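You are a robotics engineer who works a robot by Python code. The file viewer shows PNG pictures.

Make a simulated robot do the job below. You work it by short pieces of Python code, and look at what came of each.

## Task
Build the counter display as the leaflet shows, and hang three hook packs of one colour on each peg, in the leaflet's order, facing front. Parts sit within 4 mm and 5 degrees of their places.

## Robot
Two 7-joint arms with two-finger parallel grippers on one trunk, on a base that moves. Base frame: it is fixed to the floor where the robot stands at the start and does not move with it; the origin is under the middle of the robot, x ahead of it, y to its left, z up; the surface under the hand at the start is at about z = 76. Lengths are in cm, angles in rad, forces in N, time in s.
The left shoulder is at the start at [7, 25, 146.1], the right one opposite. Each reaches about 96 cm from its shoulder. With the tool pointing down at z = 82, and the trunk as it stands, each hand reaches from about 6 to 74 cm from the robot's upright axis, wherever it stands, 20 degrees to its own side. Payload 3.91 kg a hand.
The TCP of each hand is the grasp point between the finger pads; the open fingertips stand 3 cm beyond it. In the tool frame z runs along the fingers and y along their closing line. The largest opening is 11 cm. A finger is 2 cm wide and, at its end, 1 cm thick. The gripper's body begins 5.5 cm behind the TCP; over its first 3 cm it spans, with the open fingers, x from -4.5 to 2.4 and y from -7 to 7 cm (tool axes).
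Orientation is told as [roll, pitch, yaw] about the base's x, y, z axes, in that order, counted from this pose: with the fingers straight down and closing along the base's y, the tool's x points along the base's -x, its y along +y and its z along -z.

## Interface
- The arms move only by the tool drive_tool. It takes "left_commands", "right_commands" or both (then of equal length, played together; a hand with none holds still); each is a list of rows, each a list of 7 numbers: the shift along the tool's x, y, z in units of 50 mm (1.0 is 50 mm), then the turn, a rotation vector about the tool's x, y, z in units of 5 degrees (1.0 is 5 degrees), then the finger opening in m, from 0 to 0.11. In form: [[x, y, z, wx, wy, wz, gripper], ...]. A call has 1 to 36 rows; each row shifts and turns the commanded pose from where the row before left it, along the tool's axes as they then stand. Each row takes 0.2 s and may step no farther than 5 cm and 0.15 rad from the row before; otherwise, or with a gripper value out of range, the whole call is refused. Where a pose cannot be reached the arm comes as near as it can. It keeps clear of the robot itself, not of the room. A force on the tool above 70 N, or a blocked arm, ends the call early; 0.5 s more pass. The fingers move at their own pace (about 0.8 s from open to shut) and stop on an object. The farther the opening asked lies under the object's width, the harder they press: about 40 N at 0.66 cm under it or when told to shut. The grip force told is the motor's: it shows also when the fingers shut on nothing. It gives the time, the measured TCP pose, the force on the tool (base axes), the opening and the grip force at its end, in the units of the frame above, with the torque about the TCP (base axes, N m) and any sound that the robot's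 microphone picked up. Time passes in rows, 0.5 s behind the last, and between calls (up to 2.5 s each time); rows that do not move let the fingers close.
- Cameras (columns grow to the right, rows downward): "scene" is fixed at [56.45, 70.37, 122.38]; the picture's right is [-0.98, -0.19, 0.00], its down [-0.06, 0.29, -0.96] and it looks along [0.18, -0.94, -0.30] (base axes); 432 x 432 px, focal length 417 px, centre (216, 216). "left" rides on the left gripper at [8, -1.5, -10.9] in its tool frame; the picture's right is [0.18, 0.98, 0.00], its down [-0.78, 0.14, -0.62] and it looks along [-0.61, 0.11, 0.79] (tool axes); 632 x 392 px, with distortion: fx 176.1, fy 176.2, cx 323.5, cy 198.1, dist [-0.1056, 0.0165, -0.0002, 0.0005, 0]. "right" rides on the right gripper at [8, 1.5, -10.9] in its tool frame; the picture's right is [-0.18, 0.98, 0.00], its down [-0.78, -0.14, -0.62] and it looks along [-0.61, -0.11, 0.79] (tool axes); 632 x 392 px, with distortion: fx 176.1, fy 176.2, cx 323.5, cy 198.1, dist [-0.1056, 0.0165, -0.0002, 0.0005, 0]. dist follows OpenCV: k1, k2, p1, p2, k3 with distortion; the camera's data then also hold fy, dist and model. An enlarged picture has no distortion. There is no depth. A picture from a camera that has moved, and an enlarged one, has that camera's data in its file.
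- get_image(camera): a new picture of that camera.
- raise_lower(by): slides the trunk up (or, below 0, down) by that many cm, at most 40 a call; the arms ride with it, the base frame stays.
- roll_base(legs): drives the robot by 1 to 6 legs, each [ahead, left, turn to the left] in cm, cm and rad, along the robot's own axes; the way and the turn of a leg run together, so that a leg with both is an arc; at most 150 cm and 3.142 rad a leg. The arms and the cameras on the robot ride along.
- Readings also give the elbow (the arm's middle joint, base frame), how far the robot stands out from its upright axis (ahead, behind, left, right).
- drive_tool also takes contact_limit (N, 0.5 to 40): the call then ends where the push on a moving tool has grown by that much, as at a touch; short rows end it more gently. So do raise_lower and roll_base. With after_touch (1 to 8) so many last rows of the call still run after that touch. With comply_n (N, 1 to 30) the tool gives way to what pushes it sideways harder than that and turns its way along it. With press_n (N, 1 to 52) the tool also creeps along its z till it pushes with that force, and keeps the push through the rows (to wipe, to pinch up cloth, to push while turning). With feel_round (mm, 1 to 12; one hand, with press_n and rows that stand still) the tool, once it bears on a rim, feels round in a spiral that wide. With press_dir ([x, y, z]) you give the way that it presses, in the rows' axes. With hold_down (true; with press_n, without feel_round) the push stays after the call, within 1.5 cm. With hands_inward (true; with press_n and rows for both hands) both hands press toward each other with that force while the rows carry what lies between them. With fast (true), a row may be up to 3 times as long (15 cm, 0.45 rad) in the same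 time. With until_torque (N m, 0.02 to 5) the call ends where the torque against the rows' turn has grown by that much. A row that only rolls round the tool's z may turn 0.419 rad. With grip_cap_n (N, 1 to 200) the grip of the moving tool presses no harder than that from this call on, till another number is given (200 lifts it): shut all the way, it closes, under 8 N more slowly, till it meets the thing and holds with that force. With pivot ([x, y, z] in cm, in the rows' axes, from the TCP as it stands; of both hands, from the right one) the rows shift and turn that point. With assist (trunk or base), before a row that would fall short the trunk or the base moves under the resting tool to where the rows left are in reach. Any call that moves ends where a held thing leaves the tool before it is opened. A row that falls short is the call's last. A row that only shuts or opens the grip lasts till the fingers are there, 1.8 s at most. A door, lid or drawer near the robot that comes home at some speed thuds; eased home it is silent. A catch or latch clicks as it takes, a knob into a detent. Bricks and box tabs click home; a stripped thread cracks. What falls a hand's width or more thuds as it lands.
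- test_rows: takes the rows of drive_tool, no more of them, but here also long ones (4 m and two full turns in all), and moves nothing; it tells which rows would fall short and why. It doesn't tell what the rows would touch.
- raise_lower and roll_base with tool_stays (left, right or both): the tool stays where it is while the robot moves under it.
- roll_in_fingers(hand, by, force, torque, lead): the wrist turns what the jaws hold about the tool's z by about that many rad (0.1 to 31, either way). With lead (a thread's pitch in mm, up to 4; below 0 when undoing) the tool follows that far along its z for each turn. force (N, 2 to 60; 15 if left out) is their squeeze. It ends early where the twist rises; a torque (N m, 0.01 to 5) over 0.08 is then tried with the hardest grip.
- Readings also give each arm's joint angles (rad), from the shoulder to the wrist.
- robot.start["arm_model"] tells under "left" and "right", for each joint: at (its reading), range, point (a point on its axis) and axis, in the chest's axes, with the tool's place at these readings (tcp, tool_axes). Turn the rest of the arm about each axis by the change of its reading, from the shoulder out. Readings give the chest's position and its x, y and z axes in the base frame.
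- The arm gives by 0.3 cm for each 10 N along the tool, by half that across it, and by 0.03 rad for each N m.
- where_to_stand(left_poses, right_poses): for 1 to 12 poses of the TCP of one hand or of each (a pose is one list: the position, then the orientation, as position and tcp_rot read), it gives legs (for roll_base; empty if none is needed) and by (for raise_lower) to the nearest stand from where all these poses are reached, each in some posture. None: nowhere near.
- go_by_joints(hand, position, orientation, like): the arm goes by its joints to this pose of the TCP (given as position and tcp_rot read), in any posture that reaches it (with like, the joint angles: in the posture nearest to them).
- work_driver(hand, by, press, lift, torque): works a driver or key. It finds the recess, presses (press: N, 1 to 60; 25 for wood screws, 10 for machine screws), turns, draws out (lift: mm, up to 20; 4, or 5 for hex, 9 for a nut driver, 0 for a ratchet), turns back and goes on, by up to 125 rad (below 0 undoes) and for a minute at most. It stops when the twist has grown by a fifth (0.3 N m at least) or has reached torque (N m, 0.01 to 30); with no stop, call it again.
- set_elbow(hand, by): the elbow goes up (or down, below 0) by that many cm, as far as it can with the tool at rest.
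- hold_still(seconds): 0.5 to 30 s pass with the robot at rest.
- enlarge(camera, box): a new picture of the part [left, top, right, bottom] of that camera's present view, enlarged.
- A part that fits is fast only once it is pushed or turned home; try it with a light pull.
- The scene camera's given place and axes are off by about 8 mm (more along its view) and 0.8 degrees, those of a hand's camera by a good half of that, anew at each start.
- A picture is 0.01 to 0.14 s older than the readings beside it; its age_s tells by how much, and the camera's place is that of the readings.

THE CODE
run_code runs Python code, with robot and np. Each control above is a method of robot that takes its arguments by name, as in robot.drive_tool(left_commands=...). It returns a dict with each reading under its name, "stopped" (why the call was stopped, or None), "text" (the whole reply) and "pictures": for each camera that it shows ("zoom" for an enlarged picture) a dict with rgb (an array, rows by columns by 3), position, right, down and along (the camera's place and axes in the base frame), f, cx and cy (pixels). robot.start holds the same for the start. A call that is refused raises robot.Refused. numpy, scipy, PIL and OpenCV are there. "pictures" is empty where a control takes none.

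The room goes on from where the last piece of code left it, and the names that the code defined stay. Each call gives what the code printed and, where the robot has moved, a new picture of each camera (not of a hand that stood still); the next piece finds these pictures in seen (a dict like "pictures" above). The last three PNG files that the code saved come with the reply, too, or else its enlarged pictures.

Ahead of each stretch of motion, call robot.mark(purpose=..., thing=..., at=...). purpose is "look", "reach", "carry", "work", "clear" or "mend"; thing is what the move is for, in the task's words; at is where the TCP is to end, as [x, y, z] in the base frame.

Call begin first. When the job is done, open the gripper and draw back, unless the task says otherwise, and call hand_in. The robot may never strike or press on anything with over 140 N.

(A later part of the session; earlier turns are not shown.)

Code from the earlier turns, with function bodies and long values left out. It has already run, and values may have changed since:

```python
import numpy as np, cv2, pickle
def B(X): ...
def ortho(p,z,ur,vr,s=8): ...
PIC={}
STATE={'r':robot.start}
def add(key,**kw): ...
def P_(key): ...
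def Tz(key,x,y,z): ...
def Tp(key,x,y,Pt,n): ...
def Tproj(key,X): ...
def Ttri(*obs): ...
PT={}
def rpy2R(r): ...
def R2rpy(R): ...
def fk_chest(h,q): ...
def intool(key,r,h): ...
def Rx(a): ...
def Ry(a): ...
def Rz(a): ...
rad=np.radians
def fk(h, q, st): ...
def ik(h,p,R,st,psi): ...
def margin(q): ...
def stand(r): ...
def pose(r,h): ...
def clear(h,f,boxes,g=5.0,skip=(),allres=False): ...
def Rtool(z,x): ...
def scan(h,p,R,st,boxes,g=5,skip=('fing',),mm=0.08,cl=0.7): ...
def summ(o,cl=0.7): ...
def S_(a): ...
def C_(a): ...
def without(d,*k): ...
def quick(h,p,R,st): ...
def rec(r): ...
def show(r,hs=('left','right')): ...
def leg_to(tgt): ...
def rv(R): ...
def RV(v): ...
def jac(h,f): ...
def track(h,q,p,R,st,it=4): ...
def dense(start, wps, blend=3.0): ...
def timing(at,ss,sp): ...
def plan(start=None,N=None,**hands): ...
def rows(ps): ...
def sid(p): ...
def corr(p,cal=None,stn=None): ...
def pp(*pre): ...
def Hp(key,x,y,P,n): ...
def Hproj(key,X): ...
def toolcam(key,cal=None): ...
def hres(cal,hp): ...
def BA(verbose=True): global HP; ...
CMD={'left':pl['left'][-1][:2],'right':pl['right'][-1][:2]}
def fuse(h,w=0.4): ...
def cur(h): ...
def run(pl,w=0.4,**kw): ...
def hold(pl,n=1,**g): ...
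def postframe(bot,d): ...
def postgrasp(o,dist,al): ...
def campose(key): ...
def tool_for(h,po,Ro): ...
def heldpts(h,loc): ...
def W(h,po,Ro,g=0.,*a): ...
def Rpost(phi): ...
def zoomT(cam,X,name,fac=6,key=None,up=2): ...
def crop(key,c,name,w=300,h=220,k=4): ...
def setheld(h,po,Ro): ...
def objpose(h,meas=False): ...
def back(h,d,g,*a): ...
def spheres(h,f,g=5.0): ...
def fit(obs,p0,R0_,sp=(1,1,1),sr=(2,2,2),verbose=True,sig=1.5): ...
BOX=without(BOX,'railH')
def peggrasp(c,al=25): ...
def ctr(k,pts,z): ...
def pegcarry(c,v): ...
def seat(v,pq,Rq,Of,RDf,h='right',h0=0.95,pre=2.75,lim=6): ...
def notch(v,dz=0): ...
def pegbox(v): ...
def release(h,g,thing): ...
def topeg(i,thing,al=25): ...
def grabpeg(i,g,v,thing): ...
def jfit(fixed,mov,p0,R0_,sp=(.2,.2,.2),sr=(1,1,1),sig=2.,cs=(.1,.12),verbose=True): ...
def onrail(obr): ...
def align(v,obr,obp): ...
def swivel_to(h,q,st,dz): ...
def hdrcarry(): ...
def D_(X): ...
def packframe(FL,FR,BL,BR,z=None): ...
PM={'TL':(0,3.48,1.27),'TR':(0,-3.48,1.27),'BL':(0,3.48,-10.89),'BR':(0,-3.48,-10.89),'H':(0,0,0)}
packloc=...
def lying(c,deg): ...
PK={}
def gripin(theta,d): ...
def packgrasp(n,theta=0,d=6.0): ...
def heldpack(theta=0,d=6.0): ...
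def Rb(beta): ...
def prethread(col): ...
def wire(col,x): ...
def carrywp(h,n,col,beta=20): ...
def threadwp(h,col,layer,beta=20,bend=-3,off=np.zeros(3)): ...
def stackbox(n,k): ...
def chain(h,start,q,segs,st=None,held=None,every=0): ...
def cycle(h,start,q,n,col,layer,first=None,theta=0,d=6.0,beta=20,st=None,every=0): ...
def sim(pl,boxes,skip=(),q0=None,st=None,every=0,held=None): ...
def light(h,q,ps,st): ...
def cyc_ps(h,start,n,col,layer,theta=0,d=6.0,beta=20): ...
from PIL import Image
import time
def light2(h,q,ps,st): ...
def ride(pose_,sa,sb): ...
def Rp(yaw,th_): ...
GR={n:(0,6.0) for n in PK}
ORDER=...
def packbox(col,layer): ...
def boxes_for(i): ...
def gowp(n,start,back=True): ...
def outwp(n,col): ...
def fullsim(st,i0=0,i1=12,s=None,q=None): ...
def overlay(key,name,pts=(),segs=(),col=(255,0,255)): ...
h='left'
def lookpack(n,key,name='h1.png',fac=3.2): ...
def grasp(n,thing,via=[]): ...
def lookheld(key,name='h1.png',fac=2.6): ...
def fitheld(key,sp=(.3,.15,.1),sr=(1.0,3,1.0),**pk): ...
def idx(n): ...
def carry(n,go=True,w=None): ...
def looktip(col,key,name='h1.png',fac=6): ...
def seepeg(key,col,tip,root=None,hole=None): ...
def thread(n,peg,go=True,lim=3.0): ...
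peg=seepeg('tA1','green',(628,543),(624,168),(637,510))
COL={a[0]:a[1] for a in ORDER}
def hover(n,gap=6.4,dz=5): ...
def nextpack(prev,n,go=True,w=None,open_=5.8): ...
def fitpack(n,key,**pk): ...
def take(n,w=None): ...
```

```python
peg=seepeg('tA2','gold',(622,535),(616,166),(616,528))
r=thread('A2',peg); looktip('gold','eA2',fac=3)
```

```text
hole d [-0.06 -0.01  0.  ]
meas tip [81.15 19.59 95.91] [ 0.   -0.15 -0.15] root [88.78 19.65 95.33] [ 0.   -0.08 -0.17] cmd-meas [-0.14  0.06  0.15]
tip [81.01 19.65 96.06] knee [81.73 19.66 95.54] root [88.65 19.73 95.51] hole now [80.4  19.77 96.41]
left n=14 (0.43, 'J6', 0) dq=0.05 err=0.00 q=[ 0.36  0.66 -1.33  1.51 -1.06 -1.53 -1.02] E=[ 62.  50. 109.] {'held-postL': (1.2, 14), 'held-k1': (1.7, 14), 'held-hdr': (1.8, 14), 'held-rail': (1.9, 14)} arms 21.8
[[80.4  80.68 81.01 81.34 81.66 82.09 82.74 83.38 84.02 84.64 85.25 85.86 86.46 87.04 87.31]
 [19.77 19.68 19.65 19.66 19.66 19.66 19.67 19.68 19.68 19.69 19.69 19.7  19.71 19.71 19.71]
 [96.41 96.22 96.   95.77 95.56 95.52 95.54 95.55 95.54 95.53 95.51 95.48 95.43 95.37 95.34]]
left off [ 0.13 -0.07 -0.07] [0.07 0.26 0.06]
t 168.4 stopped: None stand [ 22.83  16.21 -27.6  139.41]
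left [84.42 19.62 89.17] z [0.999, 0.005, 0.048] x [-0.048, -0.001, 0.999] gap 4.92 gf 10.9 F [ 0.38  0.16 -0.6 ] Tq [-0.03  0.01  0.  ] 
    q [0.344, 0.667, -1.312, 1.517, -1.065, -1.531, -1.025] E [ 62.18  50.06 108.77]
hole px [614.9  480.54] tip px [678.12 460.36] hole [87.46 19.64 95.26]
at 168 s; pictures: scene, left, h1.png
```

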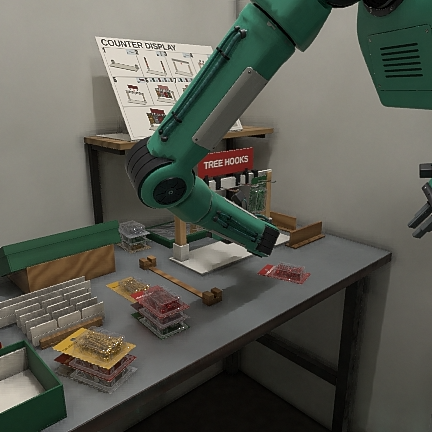

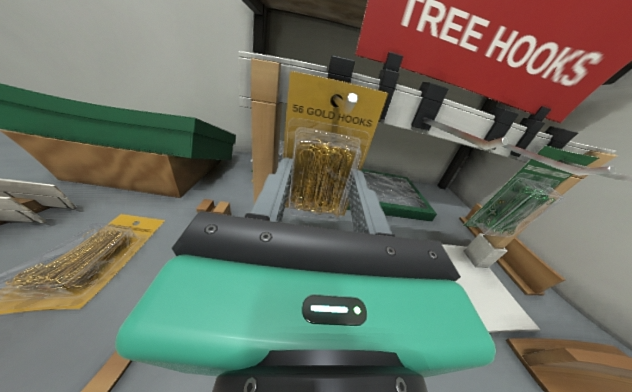

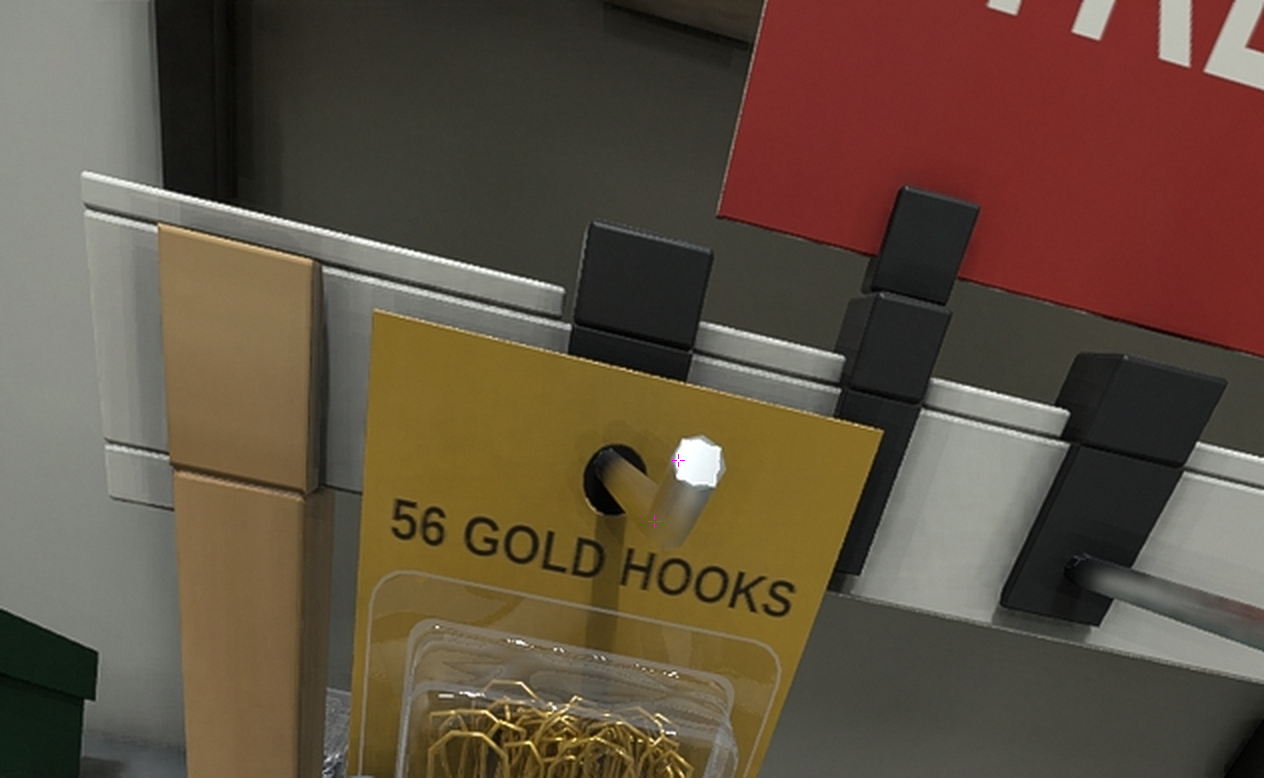

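```python
r=nextpack('A2','A3'); lookpack('A3','hA3')
```

```text
left n=20 (0.35, 'J6', 5) dq=0.12 err=0.00 q=[ 0.21  0.48 -0.88  1.84  0.47 -1.6  -1.46] E=[ 56.  46. 104.] {'postL': (1.4, 'fing', 0)} arms 16.4
left off [ 0.14  0.01 -0.15] [ 0.44  0.01 -0.04]
t 168.7 stopped: None stand [ 22.83  16.21 -27.6  139.41]
left [84.44 19.7  89.09] z [0.999, 0.003, 0.052] x [-0.052, -0.008, 0.999] gap 5.83 gf 0.2 F [-0.46 -0.72  0.4 ] Tq [0.   0.01 0.02] 
    q [0.344, 0.667, -1.312, 1.513, -1.068, -1.532, -1.028] E [ 62.18  50.06 108.77]
left off [-0.02  0.08 -0.15] [ 0.02 -0.05  0.2 ]
t 173.3 stopped: None stand [ 22.78  16.16 -27.6  139.4 ]
left [64.31 10.01 84.34] z [0.001, 0.0, -1.0] x [0.953, 0.304, 0.001] gap 6.43 gf 0.1 F [-0.3 -1.1 -1. ] Tq [0.   0.   0.01] 
    q [0.215, 0.489, -0.894, 1.848, 0.469, -1.59, -1.44] E [ 56.68  46.11 104.28]
at 173 s; pictures: scene, left, h1.png
```

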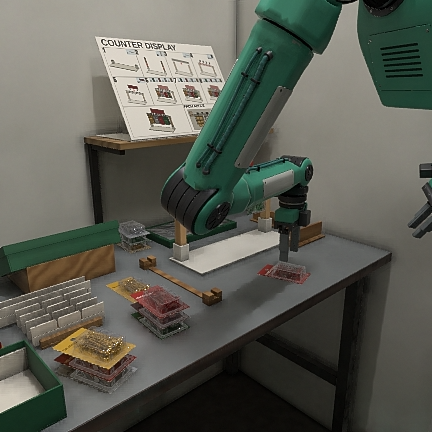

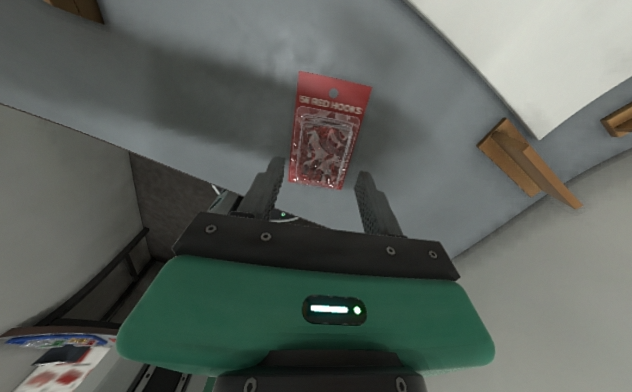

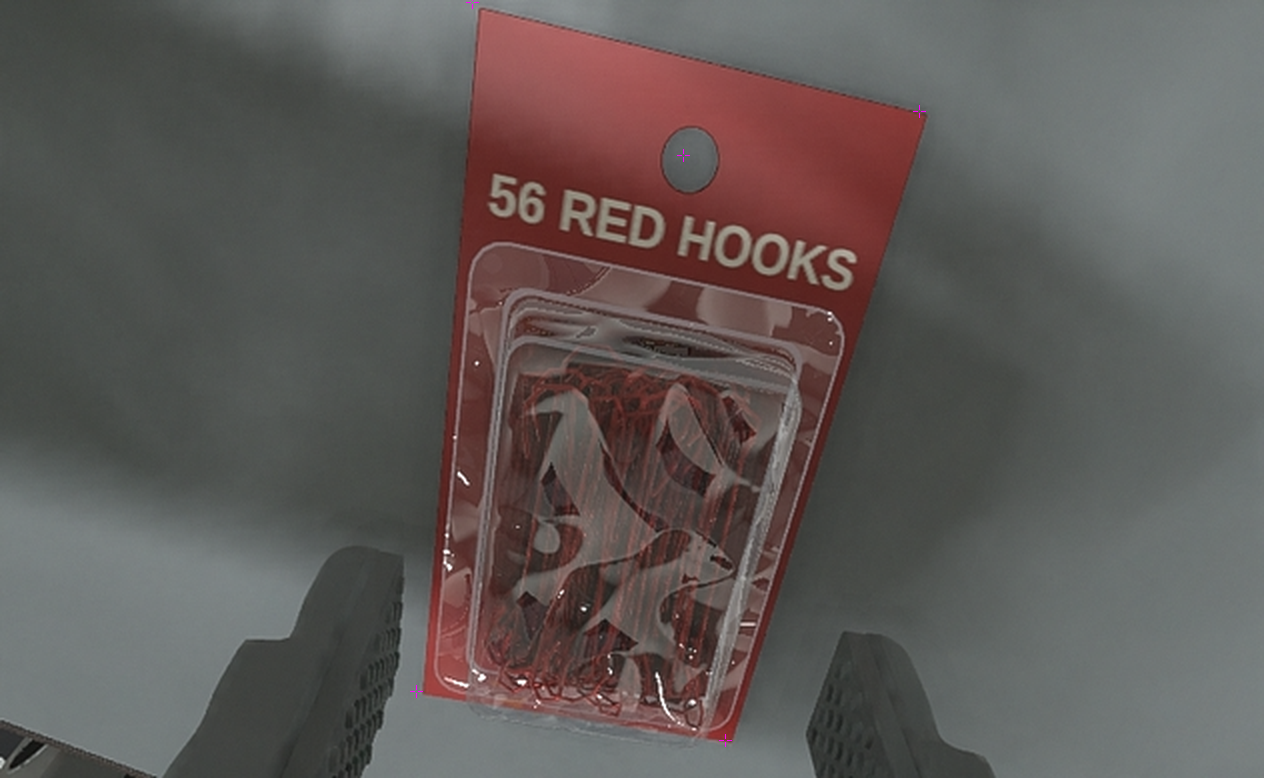

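```python
fitpack('A3','hA3',TL=(480,8),TR=(927,114),BL=(423,694),BR=(733,742),H=(690,160))
r=take('A3')
```

```text
fit [70.06 11.61 76.17] d [ 0.01 -0.12  0.01] [ 0.01 -0.02  0.21] sd [0.01 0.01 0.05] [0.4  0.31 0.12] res [0, 0, 0, 0, 1, 0, -1, 0, 0, -1]
A3 [69.98 11.7  76.18] 17.555502575668154
left off [ 0.04 -0.02  0.06] [ 0.02 -0.05  0.09]
t 175.8 stopped: None stand [ 22.78  16.16 -27.6  139.4 ]
left [64.3   9.87 79.57] z [0.001, 0.0, -1.0] x [0.953, 0.303, 0.001] gap 6.43 gf 0.1 F [ 0.24 -0.32  0.7 ] Tq [ 0.01 -0.01  0.02] 
    q [0.204, 0.464, -0.922, 1.721, 0.44, -1.475, -1.464] E [ 56.09  45.74 103.86]
left off [ 0.04 -0.03  0.06] [0.07 0.15 0.13]
t 177.3 stopped: None stand [ 22.8   16.16 -27.6  139.4 ]
left [64.31  9.86 79.58] z [-0.003, 0.001, -1.0] x [0.953, 0.304, -0.002] gap 4.95 gf 10.2 F [-1.06  0.08 -1.2 ] Tq [-0.02  0.01 -0.03] 
    q [0.206, 0.464, -0.922, 1.719, 0.445, -1.478, -1.466] E [ 56.14  45.53 103.91]
left n=16 (0.27, 'J6', 11) dq=0.11 err=0.00 q=[ 0.48  0.41 -1.39  1.68 -0.64 -1.68 -1.34] E=[ 63.  39. 106.] {'held-table': (0.1, 0), 'table': (0.4, 'fing', 0)} arms 11.0
left off [-0.1  -0.26  0.14] [ 0.24  0.1  -0.15]
t 181.0 stopped: None stand [ 22.81  16.13 -27.6  139.4 ]
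left [75.16  3.48 92.11] z [0.939, 0.003, -0.344] x [0.344, -0.003, 0.939] gap 4.95 gf 9.9 F [ 0.62 -0.16 -0.6 ] Tq [ 0.01  0.05 -0.01] 
    q [0.483, 0.412, -1.396, 1.691, -0.637, -1.693, -1.347] E [ 63.2   39.32 106.53]
hole px [592.11 526.64] tip px [541.47 530.78] hole [80.35  3.46 96.6 ]
at 181 s; pictures: scene, left, h1.png
```

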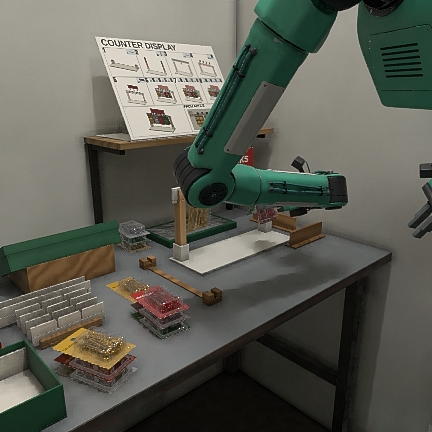

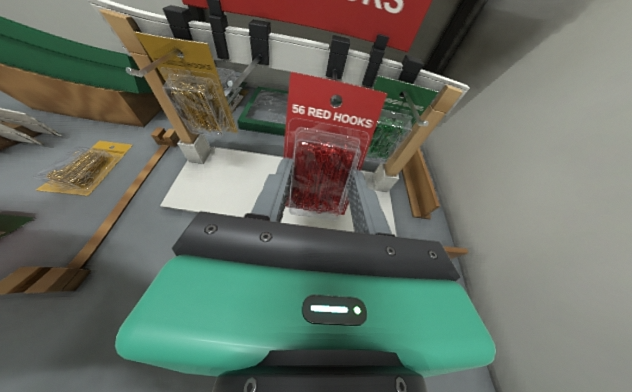

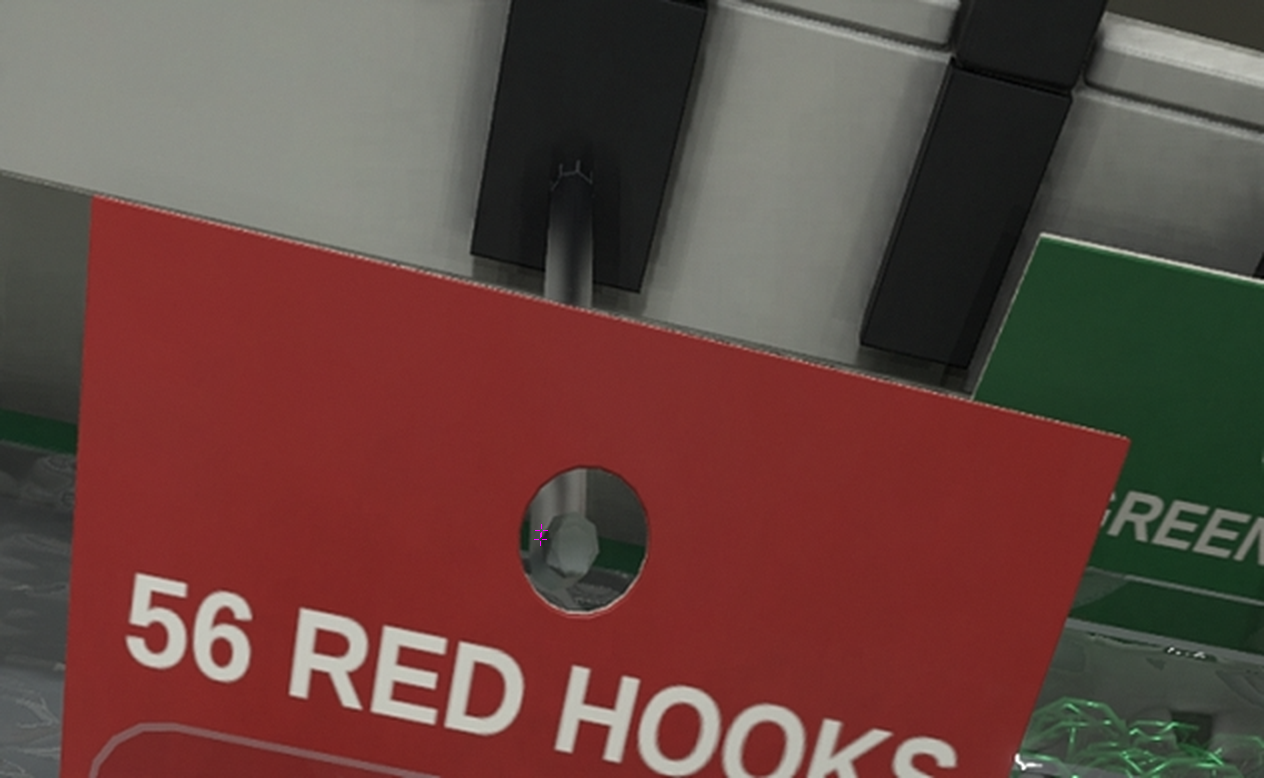

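```python
peg=seepeg('tA3','red',(572,545),(571,176),(584,541))
r=thread('A3',peg); looktip('red','eA3',fac=3)
zoomT('scene',[104,30,92],'s1.png',2.6,key='sD0')
```

```text
hole d [-0.09 -0.03  0.  ]
meas tip [81.18  3.52 95.95] [ 0.   -0.24 -0.05] root [88.85  3.6  95.45] [ 0.   -0.12 -0.05] cmd-meas [-0.03  0.18  0.02]
tip [81.15  3.7  95.98] knee [81.87  3.71 95.46] root [88.81  3.79 95.46] hole now [80.38  3.71 96.42]
left n=14 (0.32, 'J6', 0) dq=0.05 err=0.00 q=[ 0.56  0.34 -1.47  1.24 -0.93 -1.6  -1.08] E=[ 64.  36. 107.] {'held-green1': (1.0, 10), 'held-k3': (1.5, 14), 'held-hdr': (1.6, 14), 'held-rail': (1.7, 14)} arms 14.9
[[80.38 80.7  81.04 81.38 81.72 82.09 82.74 83.41 84.06 84.7  85.34 85.97 86.59 87.19 87.47]
 [ 3.71  3.7   3.7   3.71  3.71  3.72  3.72  3.73  3.74  3.75  3.75  3.76  3.77  3.78  3.78]
 [96.42 96.22 95.99 95.76 95.53 95.44 95.46 95.47 95.47 95.47 95.45 95.42 95.37 95.32 95.29]]
left off [ 0.03 -0.03 -0.14] [ 0.15  0.32 -0.05]
t 185.4 stopped: None stand [ 22.87  16.04 -27.6  139.48]
left [84.48  3.7  89.08] z [0.999, 0.003, 0.047] x [-0.047, -0.003, 0.999] gap 4.95 gf 10.1 F [ 0.26  0.32 -0.7 ] Tq [-0.01 -0.01 -0.02] 
    q [0.553, 0.34, -1.459, 1.251, -0.937, -1.595, -1.089] E [ 64.34  35.85 106.97]
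hole px [631.04 489.51] tip px [681.93 446.73] hole [87.53  3.73 95.13]
at 185 s; pictures: scene, left, h1.png, s1.png
```

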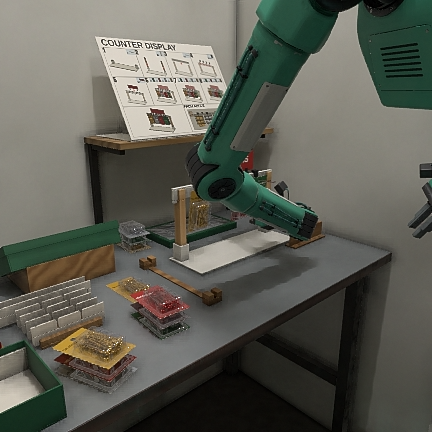

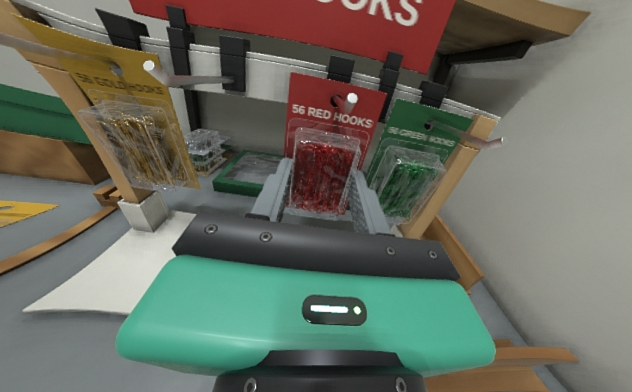

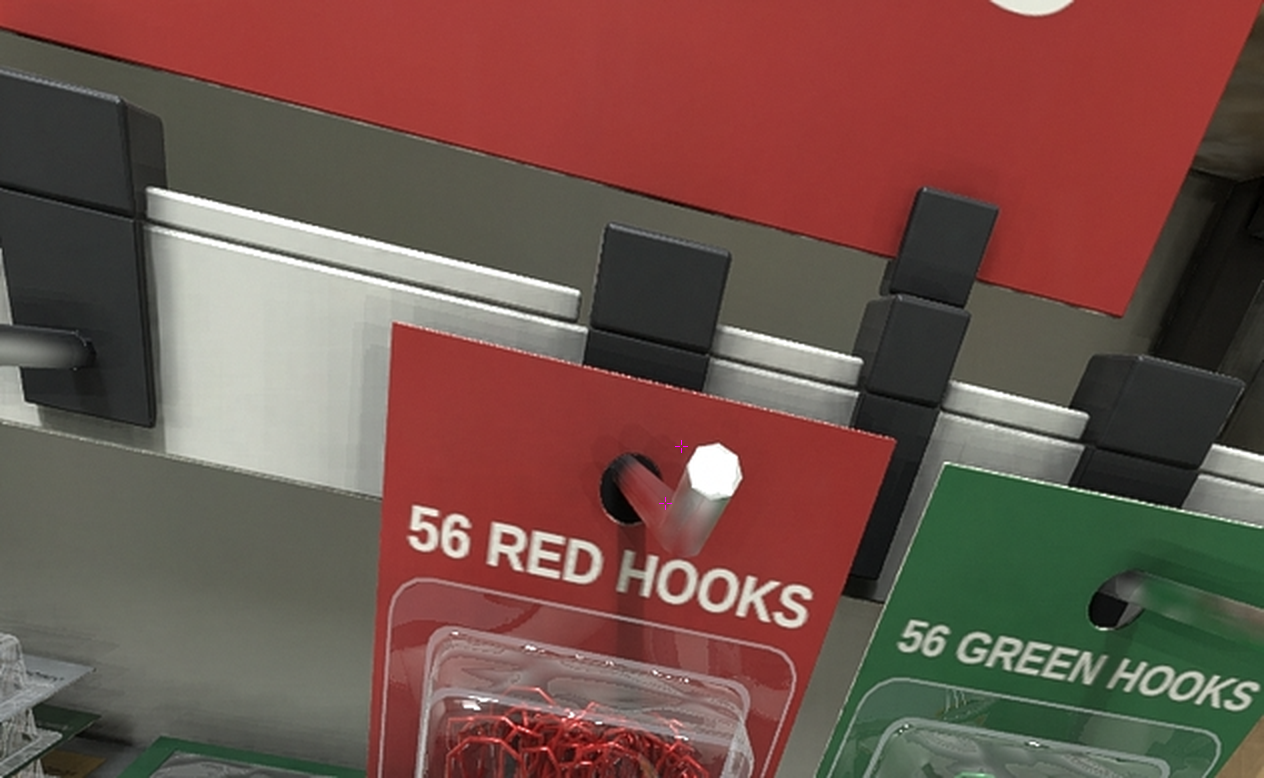

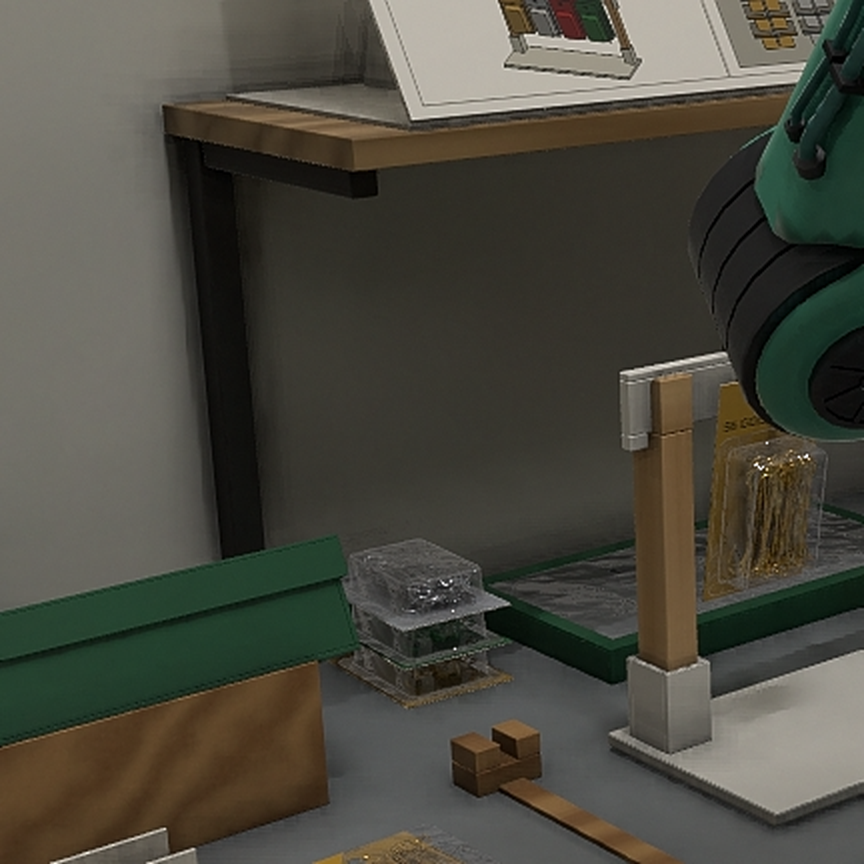

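```python
def edges(b):
    lo,hi=np.array(b[0],float),np.array(b[1],float); E=[]
    for i in range(3):
        j,k=[a for a in range(3) if a!=i]
        for a in (lo[j],hi[j]):
            for c in (lo[k],hi[k]):
                p=np.zeros(3);q=np.zeros(3); p[i]=lo[i];q[i]=hi[i];p[j]=q[j]=a;p[k]=q[k]=c; E.append((p,q))
    return E
overlay('sD0','s1.png',[PK['D1'][0]+PK['D1'][1]@np.array(PM[a]) for a in PM],sum([edges(BOX[k]) for k in ('shelf','brkL','lid','wedge','rail','postL','railS')],[]))
print([k for k in PIC.keys()][-120:]); print({k:np.round(v,1).tolist() for k,v in PT.items() if any(s in k.lower() for s in ('lid','sh','br','gift','wed'))})
```

```text
['s3', 'r1', 'l1', 'l2', 'l3', 'r2', 's4', 's5', 's6', 'l4', 's0', 'r0', 'l0', 's7', 's8', 's9', 's10', 'l5', 'r5', 'l6', 'l7', 'l8', 'l9', 'l10', 'l11', 'l12', 'r12', 'l13', 'l14', 'l15', 'r13', 'r14', 'r15', 's11', 'r16', 'l16', 'r17', 'l17', 'r18', 'l18', 'r19', 'l19', 's12', 's13', 's14', 'l20', 's15', 'r20', 'r21', 's16', 'l22', 'r23', 's17', 's18', 'l23', 'l24', 'l25', 'r24', 's19', 'r25', 's20', 'r26', 'r27', 's21', 'r28', 's22', 'r29', 's23', 'r30', 's24', 'r31', 's25', 's26', 'r32', 'r33', 'r34', 's27', 's28', 'r35', 'r36', 'r37', 's29', 's30', 'r38', 'r39', 's31', 's00', 'r40', 'r41', 's32', 'r42', 's33', 'r43', 's34', 'r44', 'r45', 'r46', 's35', 's36', 's37', 'r47', 's38', 'l30', 'l31', 'sDisp', 'rDisp', 'sPegs', 'hA1', 'gA1', 'tA1', 'stA1', 'eA1', 'seA1', 'hA2', 'tA2', 'eA2', 'hA3', 'tA3', 'eA3', 'sD0']
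{'rsTBR': [91.5, -11.2, 81.5], 'p1BR': [76.7, -8.4, 82.2], 'A1BR': [72.3, 8.8, 80.8], 'shFL': [98.4, 36.6, 108.9], 'shFR': [98.6, -22.9, 108.9], 'lsTBR': [91.3, 23.8, 81.5], 'p2BR': [76.7, -12.6, 82.3], 'p3BR': [76.7, -16.8, 82.2], 'p4BR': [76.7, -21.0, 82.3], 'B1BR': [74.3, 43.5, 80.7], 'EBR': [90.9, 40.7, 76.1], 'A2BR': [72.3, 8.8, 78.4], 'A3BR': [72.3, 8.7, 76.1]}
at 185 s; pictures: s1.png
```

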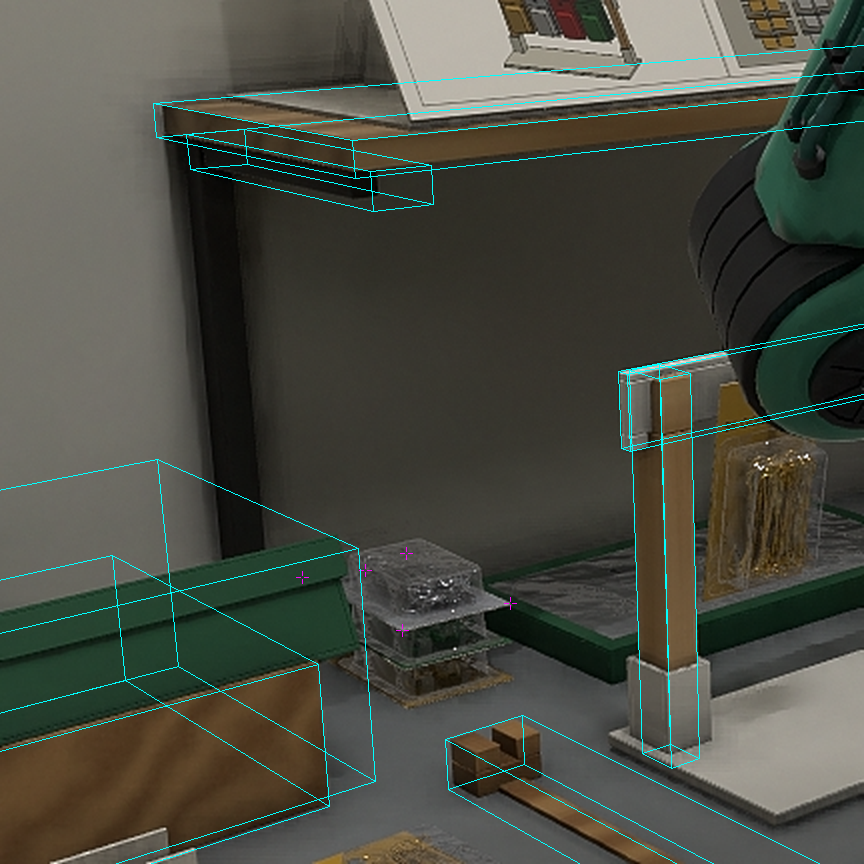

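```python
zoomT('left',[103,-20,106],'h1.png',4,key='brR')
zoomT('scene',[102,34,106],'s1.png',6,key='sbrL')
im=Image.fromarray(PIC['sDisp']['rgb']).resize((864,864),Image.LANCZOS).crop((560,60,740,160)).resize((1080,600),Image.LANCZOS); im.save('s2.png')
```

```text
at 185 s; pictures: h1.png, s1.png, s2.png
```

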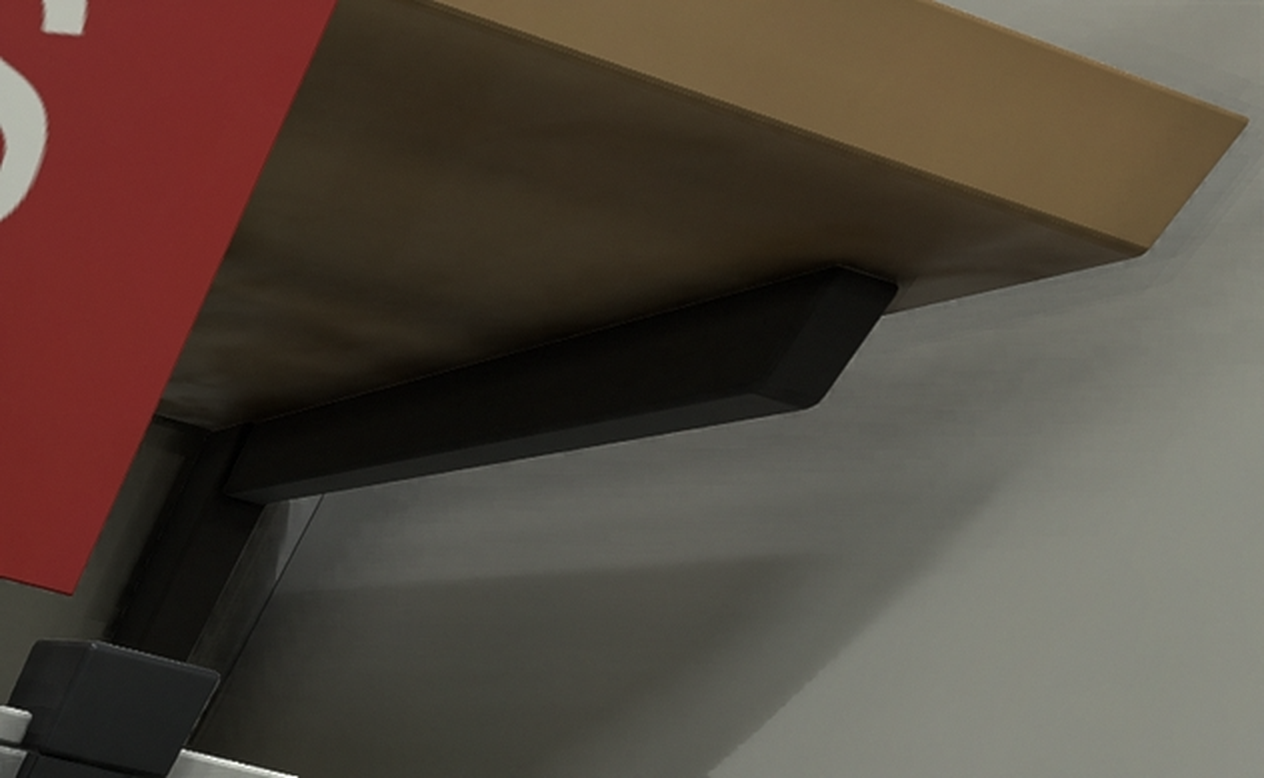

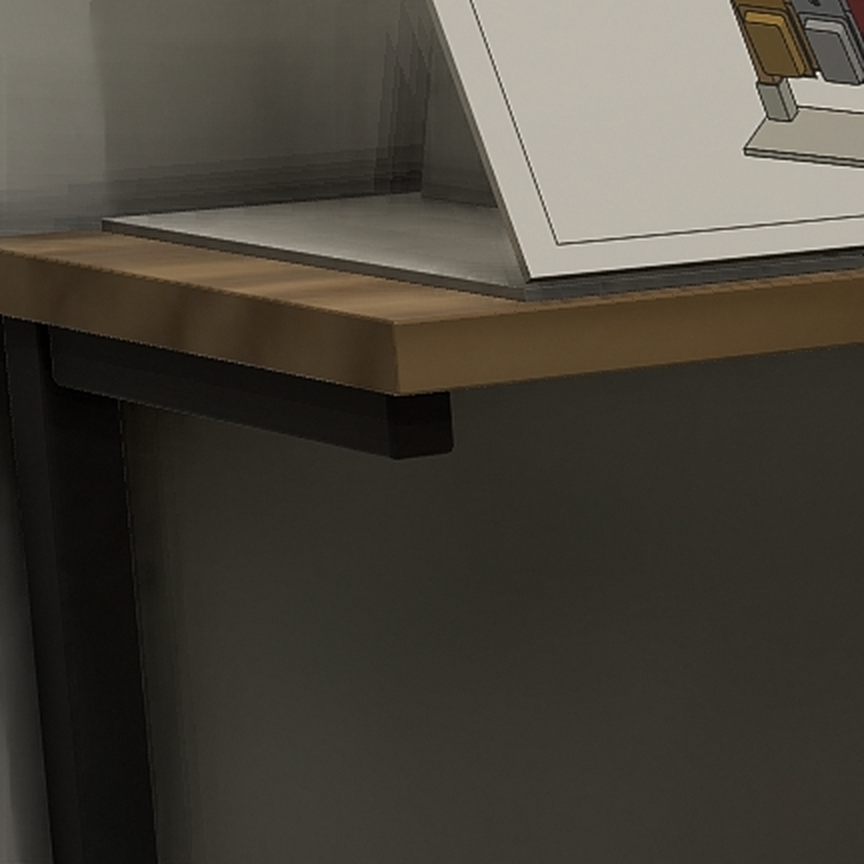

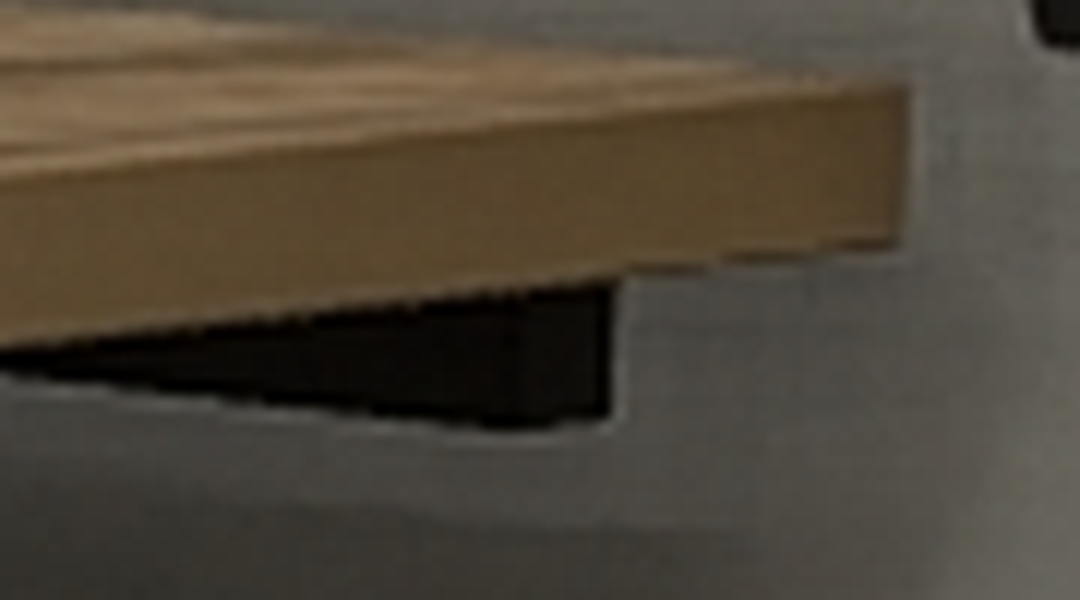

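```python
for nm,a,b in [('brk bottom L',(755,393),(517,432)),('brk bottom R',(815,407),(612,420)),('shelf bot',(1143,253),(903,247)),('shelf top',(1248,120),(912,85))]:
    print(nm,Ttri(('brR',)+a,('sDisp',560+b[0]/6,60+b[1]/6)))
for u in (101,101.5,102): print(u,Tp('sbrL',392,460,[u,0,0],[1,0,0]),Tp('sbrL',454,452,[u,0,0],[1,0,0]))
print('shelf',Tp('sbrL',398,396,[98.4,0,0],[1,0,0]),Tp('sbrL',394,323,[98.4,0,0],[1,0,0]))
for u in (97.4,98.5,99.5): print('lid',Tp('sD0',338,535,[u,0,0],[1,0,0]),Tp('sD0',358,652,[u,0,0],[1,0,0]))
```

```text
brk bottom L (array([101.81, -21.19, 105.59]), [0.09, 0.09])
brk bottom R (array([101.7 , -22.46, 105.61]), [0.09, 0.09])
shelf bot (array([ 99.  , -23.54, 107.39]), [0.1, 0.1])
shelf top (array([ 99.03, -23.58, 108.92]), [0.08, 0.08])
101 [101.    35.61 105.67] [101.    34.07 105.68]
101.5 [101.5   35.32 105.58] [101.5   33.78 105.6 ]
102 [102.    35.04 105.5 ] [102.    33.49 105.51]
shelf [ 98.4   36.82 107.45] [ 98.4   36.79 108.98]
lid [97.4  39.69 89.74] [97.4  39.06 83.34]
lid [98.5  39.09 89.35] [98.5  38.45 82.88]
lid [99.5  38.55 89.  ] [99.5  37.91 82.46]
at 185 s; pictures: none, as the robot has not moved
```

```python
BOX['brkL']=([101.1,33.4,105.5],[120,35.7,107.4]); BOX['shelf']=([98.35,-23.6,107.3],[120,36.85,109.0]); BOX['lid']=([97.6,38.4,76],[120,68,89.2]); BOX['leg']=([116,32.8,76],[120,36.2,107.4])
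from scipy.optimize import minimize
def Rpr(yaw,th_,roll=0): return Rz(rad(yaw))@Rx(rad(roll))@Rtool([S_(th_),0,-C_(th_)],[C_(th_),0,S_(th_)])
_L=[]
for z in (-16,-13.5): _L.append(('flange',(0,0,z),3.7))
def fastsph(g):
    f=fk('left',np.zeros(7),(0,0,0,0)); P,Rr,N=spheres('left',f,g); return (P[22:]-f['p'])@f['R'],Rr,N
SPH=fastsph(6.3); TU=np.linspace(0,1,7)[:,None]; TF=np.linspace(0,0.88,12)[:,None]; TW=np.array([-1.8,0,1.8])[:,None]
def sph(f): return np.vstack([f['S']+TU*(f['E']-f['S']),f['E']+TF*(f['W']-f['E']),f['W']+TW*f['ax'][5],f['p']+SPH[0]@f['R'].T])
def bdist(P,lo,hi):
    d=np.maximum(lo[None]-P[:,None],P[:,None]-hi[None]); return np.linalg.norm(np.maximum(d,0),axis=2)+np.minimum(d.max(2),0)
NEAR=['shelf','brkL','leaf','lid','wedge','rail','postL','sockL','hdr','railS','k1','w1','tray']
def Dwps(n,x):
    g=packgrasp(n,*GR[n])
    return [(x[0:3],Rpr(*x[3:6])),(x[6:9],Rpr(*x[9:12])),(x[12:15],Rpr(*x[15:18])),(g[0]+[-0.5,0,1.0],g[1]),g]
def Dcost(x,n,q0,p0,st,verbose=False):
    w=[p0]+Dwps(n,x); bx=boxes_for(idx(n)); names=NEAR+['gold1']; lo=np.array([bx[k][0] for k in names]); hi=np.array([bx[k][1] for k in names])
    t,Rr=heldpack(*GR[n]); hp=t+np.array(packloc)@Rr.T; q=q0.copy(); c=0; worst={}; Ltot=0
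    for j,(a,b) in enumerate(zip(w[:-1],w[1:])):
        dR=rv(b[1]@a[1].T); Ltot+=np.hypot(np.linalg.norm(b[0]-a[0]),25*np.linalg.norm(dR)); m=(6,5,4,2,1)[j]
        for s in np.arange(1,m+1)/m:
            p=a[0]+s*(b[0]-a[0]); R=RV(s*dR)@a[1]; q=track('left',q,p,R,st,2); f=fk('left',q,st)
            D=bdist(sph(f),lo,hi)-SPH[1][:,None]; H=p+hp@R.T; DH=bdist(H,lo,hi)
            c+=np.exp(-D.min(0)/0.7).sum()+np.exp(-DH.min(0)/0.7).sum()+np.exp(-margin(q)/0.1)*2
            if j<3:
                dd=bdist(H,np.array([bx['D'][0] if 'D' in bx else BOX['table'][0]]),np.array([bx['D'][1] if 'D' in bx else BOX['table'][1]])).min(); c+=np.exp(-(dd-0.6)/0.25)*0.3
            if verbose:
                for k,nm in enumerate(names):
                    worst[nm]=min(worst.get(nm,(9,)),(round(D[:,k].min(),1),SPH[2][D[:,k].argmin()],j)); worst['h'+nm]=min(worst.get('h'+nm,(9,)),(round(DH[:,k].min(),1),j))
    if verbose: print({k:v for k,v in sorted(worst.items(),key=lambda a:a[1][0]) if v[0]<3},q,f['E'],Ltot)
    return c+0.02*Ltot+0.0005*(x[5]**2+x[11]**2+x[17]**2)
st=stand(STATE['r']); GR['D1']=(31,8.0)
p,R=CMD[h]; P0=(np.array([74.,22,91.5]),Rpr(-8,72))
ps=plan(start={h:(p,R,5.8)},left=[(p-4*R[:,2],R,5.8,0.5,2),(np.array([75.5,6,90]),R,5.8,1,4),P0+(6.3,)])[h]
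qP0=light2(h,np.array(STATE['r']['left_joint angles']),ps,st)[0]; print(qP0)
g=packgrasp('D1',*GR['D1']); print(g[0])
x0=np.r_[85,38,91,-18,52,0, 96,34.5,88,-20,42,0, g[0]+[-3.5,0.8,1.7],-6,34,0]
sc=np.tile([1,1,1,4,4,4.],3); t0=time.time(); print(Dcost(x0,'D1',qP0,P0,st,True),time.time()-t0)
s=minimize(lambda y:Dcost(x0+y*sc,'D1',qP0,P0,st),np.zeros(18),method='L-BFGS-B',options=dict(maxiter=40,eps=2e-3)); XD={'D1':x0+s.x*sc}
print(XD['D1'].reshape(3,6),Dcost(XD['D1'],'D1',qP0,P0,st,True),time.time()-t0)
```

```text
[ 0.38  0.88 -1.53  1.97 -0.78 -1.53 -1.13]
[106.03  28.61  84.18]
{'hgold1': (np.float64(-1.5), 0), 'lid': (np.float64(-0.3), 'fing', 1), 'hpostL': (np.float64(-0.3), 0), 'hrail': (np.float64(-0.2), 0), 'hw1': (np.float64(0.0), 0), 'rail': (np.float64(0.5), 'wrist', 2), 'hlid': (np.float64(0.8), 1), 'shelf': (np.float64(1.1), 'wrist', 3), 'postL': (np.float64(1.2), 'wrist', 3), 'hk1': (np.float64(1.8), 0), 'brkL': (np.float64(2.1), 'cam', 2), 'leaf': (np.float64(2.6), 'wrist', 3)} [ 1.01  0.82 -1.72  1.08  0.78 -0.6  -1.86] [ 74.97  48.43 123.82] 50.44599287769419
27.058383109187602 0.01792001724243164
{'shelf': (np.float64(1.1), 'wrist', 3), 'rail': (np.float64(1.4), 'wrist', 4), 'postL': (np.float64(1.4), 'wrist', 4), 'lid': (np.float64(1.6), 'fing', 2), 'hw1': (np.float64(1.6), 0), 'hgold1': (np.float64(1.9), 0), 'brkL': (np.float64(2.4), 'cam', 2), 'leaf': (np.float64(2.6), 'wrist', 3)} [ 1.15  0.79 -2.    1.08  0.84 -0.52 -1.72] [ 76.7   46.7  126.55] 90.70024411675156
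[[ 69.15  49.15  86.46 -10.6   62.97  -1.59]
 [ 79.95  40.54  89.93 -31.02  38.65  -1.89]
 [104.1   28.24  86.98 -30.69  44.79  -2.17]] 3.69378421290552 15.50212287902832
at 185 s; pictures: none, as the robot has not moved
```

```python
ANG=np.linspace(0,2*np.pi,8,endpoint=False)
RAD=np.r_[SPH[1][:19],[1.6]*16,SPH[1][22:]]; NAM=SPH[2][:19]+['wrist']*16+SPH[2][22:]
FI=np.array([a=='fing' for a in NAM])
def sph(f):
    a=f['ax'][5]; e1=f['R'][:,2]; e2=np.cross(a,e1); ring=2.1*(np.cos(ANG)[:,None]*e1+np.sin(ANG)[:,None]*e2)
    return np.vstack([f['S']+TU*(f['E']-f['S']),f['E']+TF*(f['W']-f['E']),f['W']+ring+2.7*a,f['W']+ring-2.7*a,f['p']+SPH[0]@f['R'].T])
def evalpath(n,w,ms,q0,st,verbose=False,held=True,fing=True):
    bx=boxes_for(idx(n)); names=NEAR+['gold1']; lo=np.array([bx[k][0] for k in names]); hi=np.array([bx[k][1] for k in names])
    t,Rr=heldpack(*GR[n]); hp=t+np.array(packloc)@Rr.T; q=q0.copy(); c=0; worst={}; Ltot=0; c0,Rk=PK[n]
    plo=np.array([[-2.25,-2.5,-10.1],[-0.03,-3.48,-10.9]]); phi=np.array([[0,2.5,-2.6],[5,3.48,1.27]])
    for j,(a,b) in enumerate(zip(w[:-1],w[1:])):
        dR=rv(b[1]@a[1].T); Ltot+=np.hypot(np.linalg.norm(b[0]-a[0]),25*np.linalg.norm(dR)); m=ms[j]
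        for s in np.arange(1,m+1)/m:
            p=a[0]+s*(b[0]-a[0]); R=RV(s*dR)@a[1]; q=track('left',q,p,R,st,2); f=fk('left',q,st); P=sph(f)
            D=bdist(P,lo,hi)-RAD[:,None]; c+=np.exp(-D.min(0)/0.7).sum()+np.exp(-margin(q)/0.1)*2
            H=p+hp@R.T; DH=bdist(H,lo,hi); dp=(bdist((P[FI]-c0)@Rk,plo,phi)-RAD[FI][:,None]).min(0); dd=-((H-c0)@Rk)[:,0].max()
            if held:
                c+=np.exp(-DH.min(0)/0.7).sum()
                if j<len(w)-2 and H[:,0].max()>103: c+=np.exp(-(dd-0.7)/0.25)*0.1
            if fing and j<len(w)-2: c+=np.exp(-(dp[0]-0.5)/0.2)*0.1+np.exp(-(dp[1]-0.9)/0.2)*0.1
            if verbose:
                for k,nm in enumerate(names):
                    worst[nm]=min(worst.get(nm,(9,)),(float(round(D[:,k].min(),1)),NAM[D[:,k].argmin()],j))
                    if held: worst['h'+nm]=min(worst.get('h'+nm,(9,)),(float(round(DH[:,k].min(),1)),j))
                if j<len(w)-2:
                    if fing: worst['blister']=min(worst.get('blister',(9,)),(float(round(dp[0],1)),j))
                    if held and H[:,0].max()>103: worst['lift']=min(worst.get('lift',(9,)),(float(round(dd,1)),j))
    if verbose: print({k:v for k,v in sorted(worst.items(),key=lambda a:a[1][0]) if v[0]<3},q,f['E'],round(Ltot,1))
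    return c+0.03*Ltot
W1=(np.array([80.,39.5,90.5]),Rpr(-24,50))
def Dwps(n,x):
    g=packgrasp(n,*GR[n]); return [(x[0:3],Rpr(x[3],x[4])),(x[5:8],Rpr(x[8],x[9])),(g[0]+[-0.7,0,1.0],g[1]),g]
def optD(n,q1,x0=None):
    g=packgrasp(n,*GR[n]); x0=np.r_[94,35,g[0][2]+4.5,-25,42, g[0]+[-3.5,1.2,2.5],-14,GR[n][0]+5] if x0 is None else x0; sc=np.tile([1,1,1,4,4.],2)
    F=lambda x,v=False: evalpath(n,[W1]+Dwps(n,x),(5,5,5,1),q1,st,v)
    s=minimize(lambda y:F(x0+y*sc),np.zeros(10),method='L-BFGS-B',options=dict(maxiter=60,eps=2e-3)); x=x0+s.x*sc
    print(n,GR[n],g[0],x.reshape(2,5).round(1).tolist(),round(F(x,True),2)); return x
def entry(start):
    p,R,_=start
    return [(p-4*R[:,2]+[0,0,0.1],R,5.8,0.5,2),(np.array([min(p[0]-8,74.),p[1]+2,max(p[2],89.5)+0.5]),R,5.8,1,4),(np.array([73.,29,91]),Rpr(-14,66),6.3,1,6),W1+(6.3,1,4)]
ps=plan(start={h:cur(h)},left=entry(cur(h)))[h]; q1=light2(h,np.array(STATE['r']['left_joint angles']),ps,st)[0]; print(q1,fk(h,q1,st)['E'])
t0=time.time()
for gr in [(31,8.0),(28,8.0),(34,7.6)]:
    GR['D1']=gr; XD[gr]=optD('D1',q1)
print(time.time()-t0)
```

```text
[ 0.48  1.41 -1.6   1.96 -0.66 -0.72 -0.98] [ 62.25  67.83 131.93]
{'blister': (0.6, 2), 'lift': (1.0, 2), 'rail': (1.3, 'body', 1), 'shelf': (1.5, 'wrist', 2), 'lid': (1.7, 'fing', 1), 'postL': (1.9, 'body', 1), 'brkL': (2.0, 'cam', 1), 'leaf': (2.9, 'fore', 2), 'hlid': (2.9, 1)} [ 1.11  0.8  -1.93  1.08  0.82 -0.54 -1.76] [ 76.25  47.24 125.82] 40.1
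D1 (31, 8.0) [106.03  28.61  84.18] [[80.0, 39.5, 90.5, -24.0, 50.0], [102.0, 29.6, 87.4, -31.5, 36.8]] 3.1
{'blister': (0.6, 2), 'shelf': (0.7, 'wrist', 2), 'lift': (1.0, 2), 'rail': (1.4, 'body', 1), 'lid': (1.6, 'fing', 1), 'brkL': (2.0, 'cam', 1), 'postL': (2.0, 'body', 1), 'leaf': (2.2, 'fore', 2), 'hlid': (2.9, 1)} [ 0.98  0.81 -1.65  1.05  0.89 -0.63 -2.  ] [ 74.76  48.29 123.26] 50.4
D1 (28, 8.0) [106.16  28.6   84.21] [[81.1, 39.8, 89.6, -30.6, 25.9], [101.5, 29.6, 87.1, -32.6, 38.0]] 4.0
{'blister': (0.6, 2), 'lift': (1.0, 2), 'rail': (1.3, 'body', 1), 'postL': (1.5, 'wrist', 2), 'lid': (1.8, 'fing', 1), 'brkL': (1.9, 'cam', 1), 'shelf': (2.3, 'wrist', 2), 'hlid': (2.9, 1)} [ 1.06  0.81 -1.85  1.08  0.69 -0.55 -1.68] [ 75.65  47.81 124.82] 40.6
D1 (34, 7.6) [106.29  28.6   84.14] [[80.0, 39.5, 90.5, -24.0, 49.9], [102.1, 29.6, 87.5, -32.5, 36.4]] 3.19
40.39015793800354
at 185 s; pictures: none, as the robot has not moved
```

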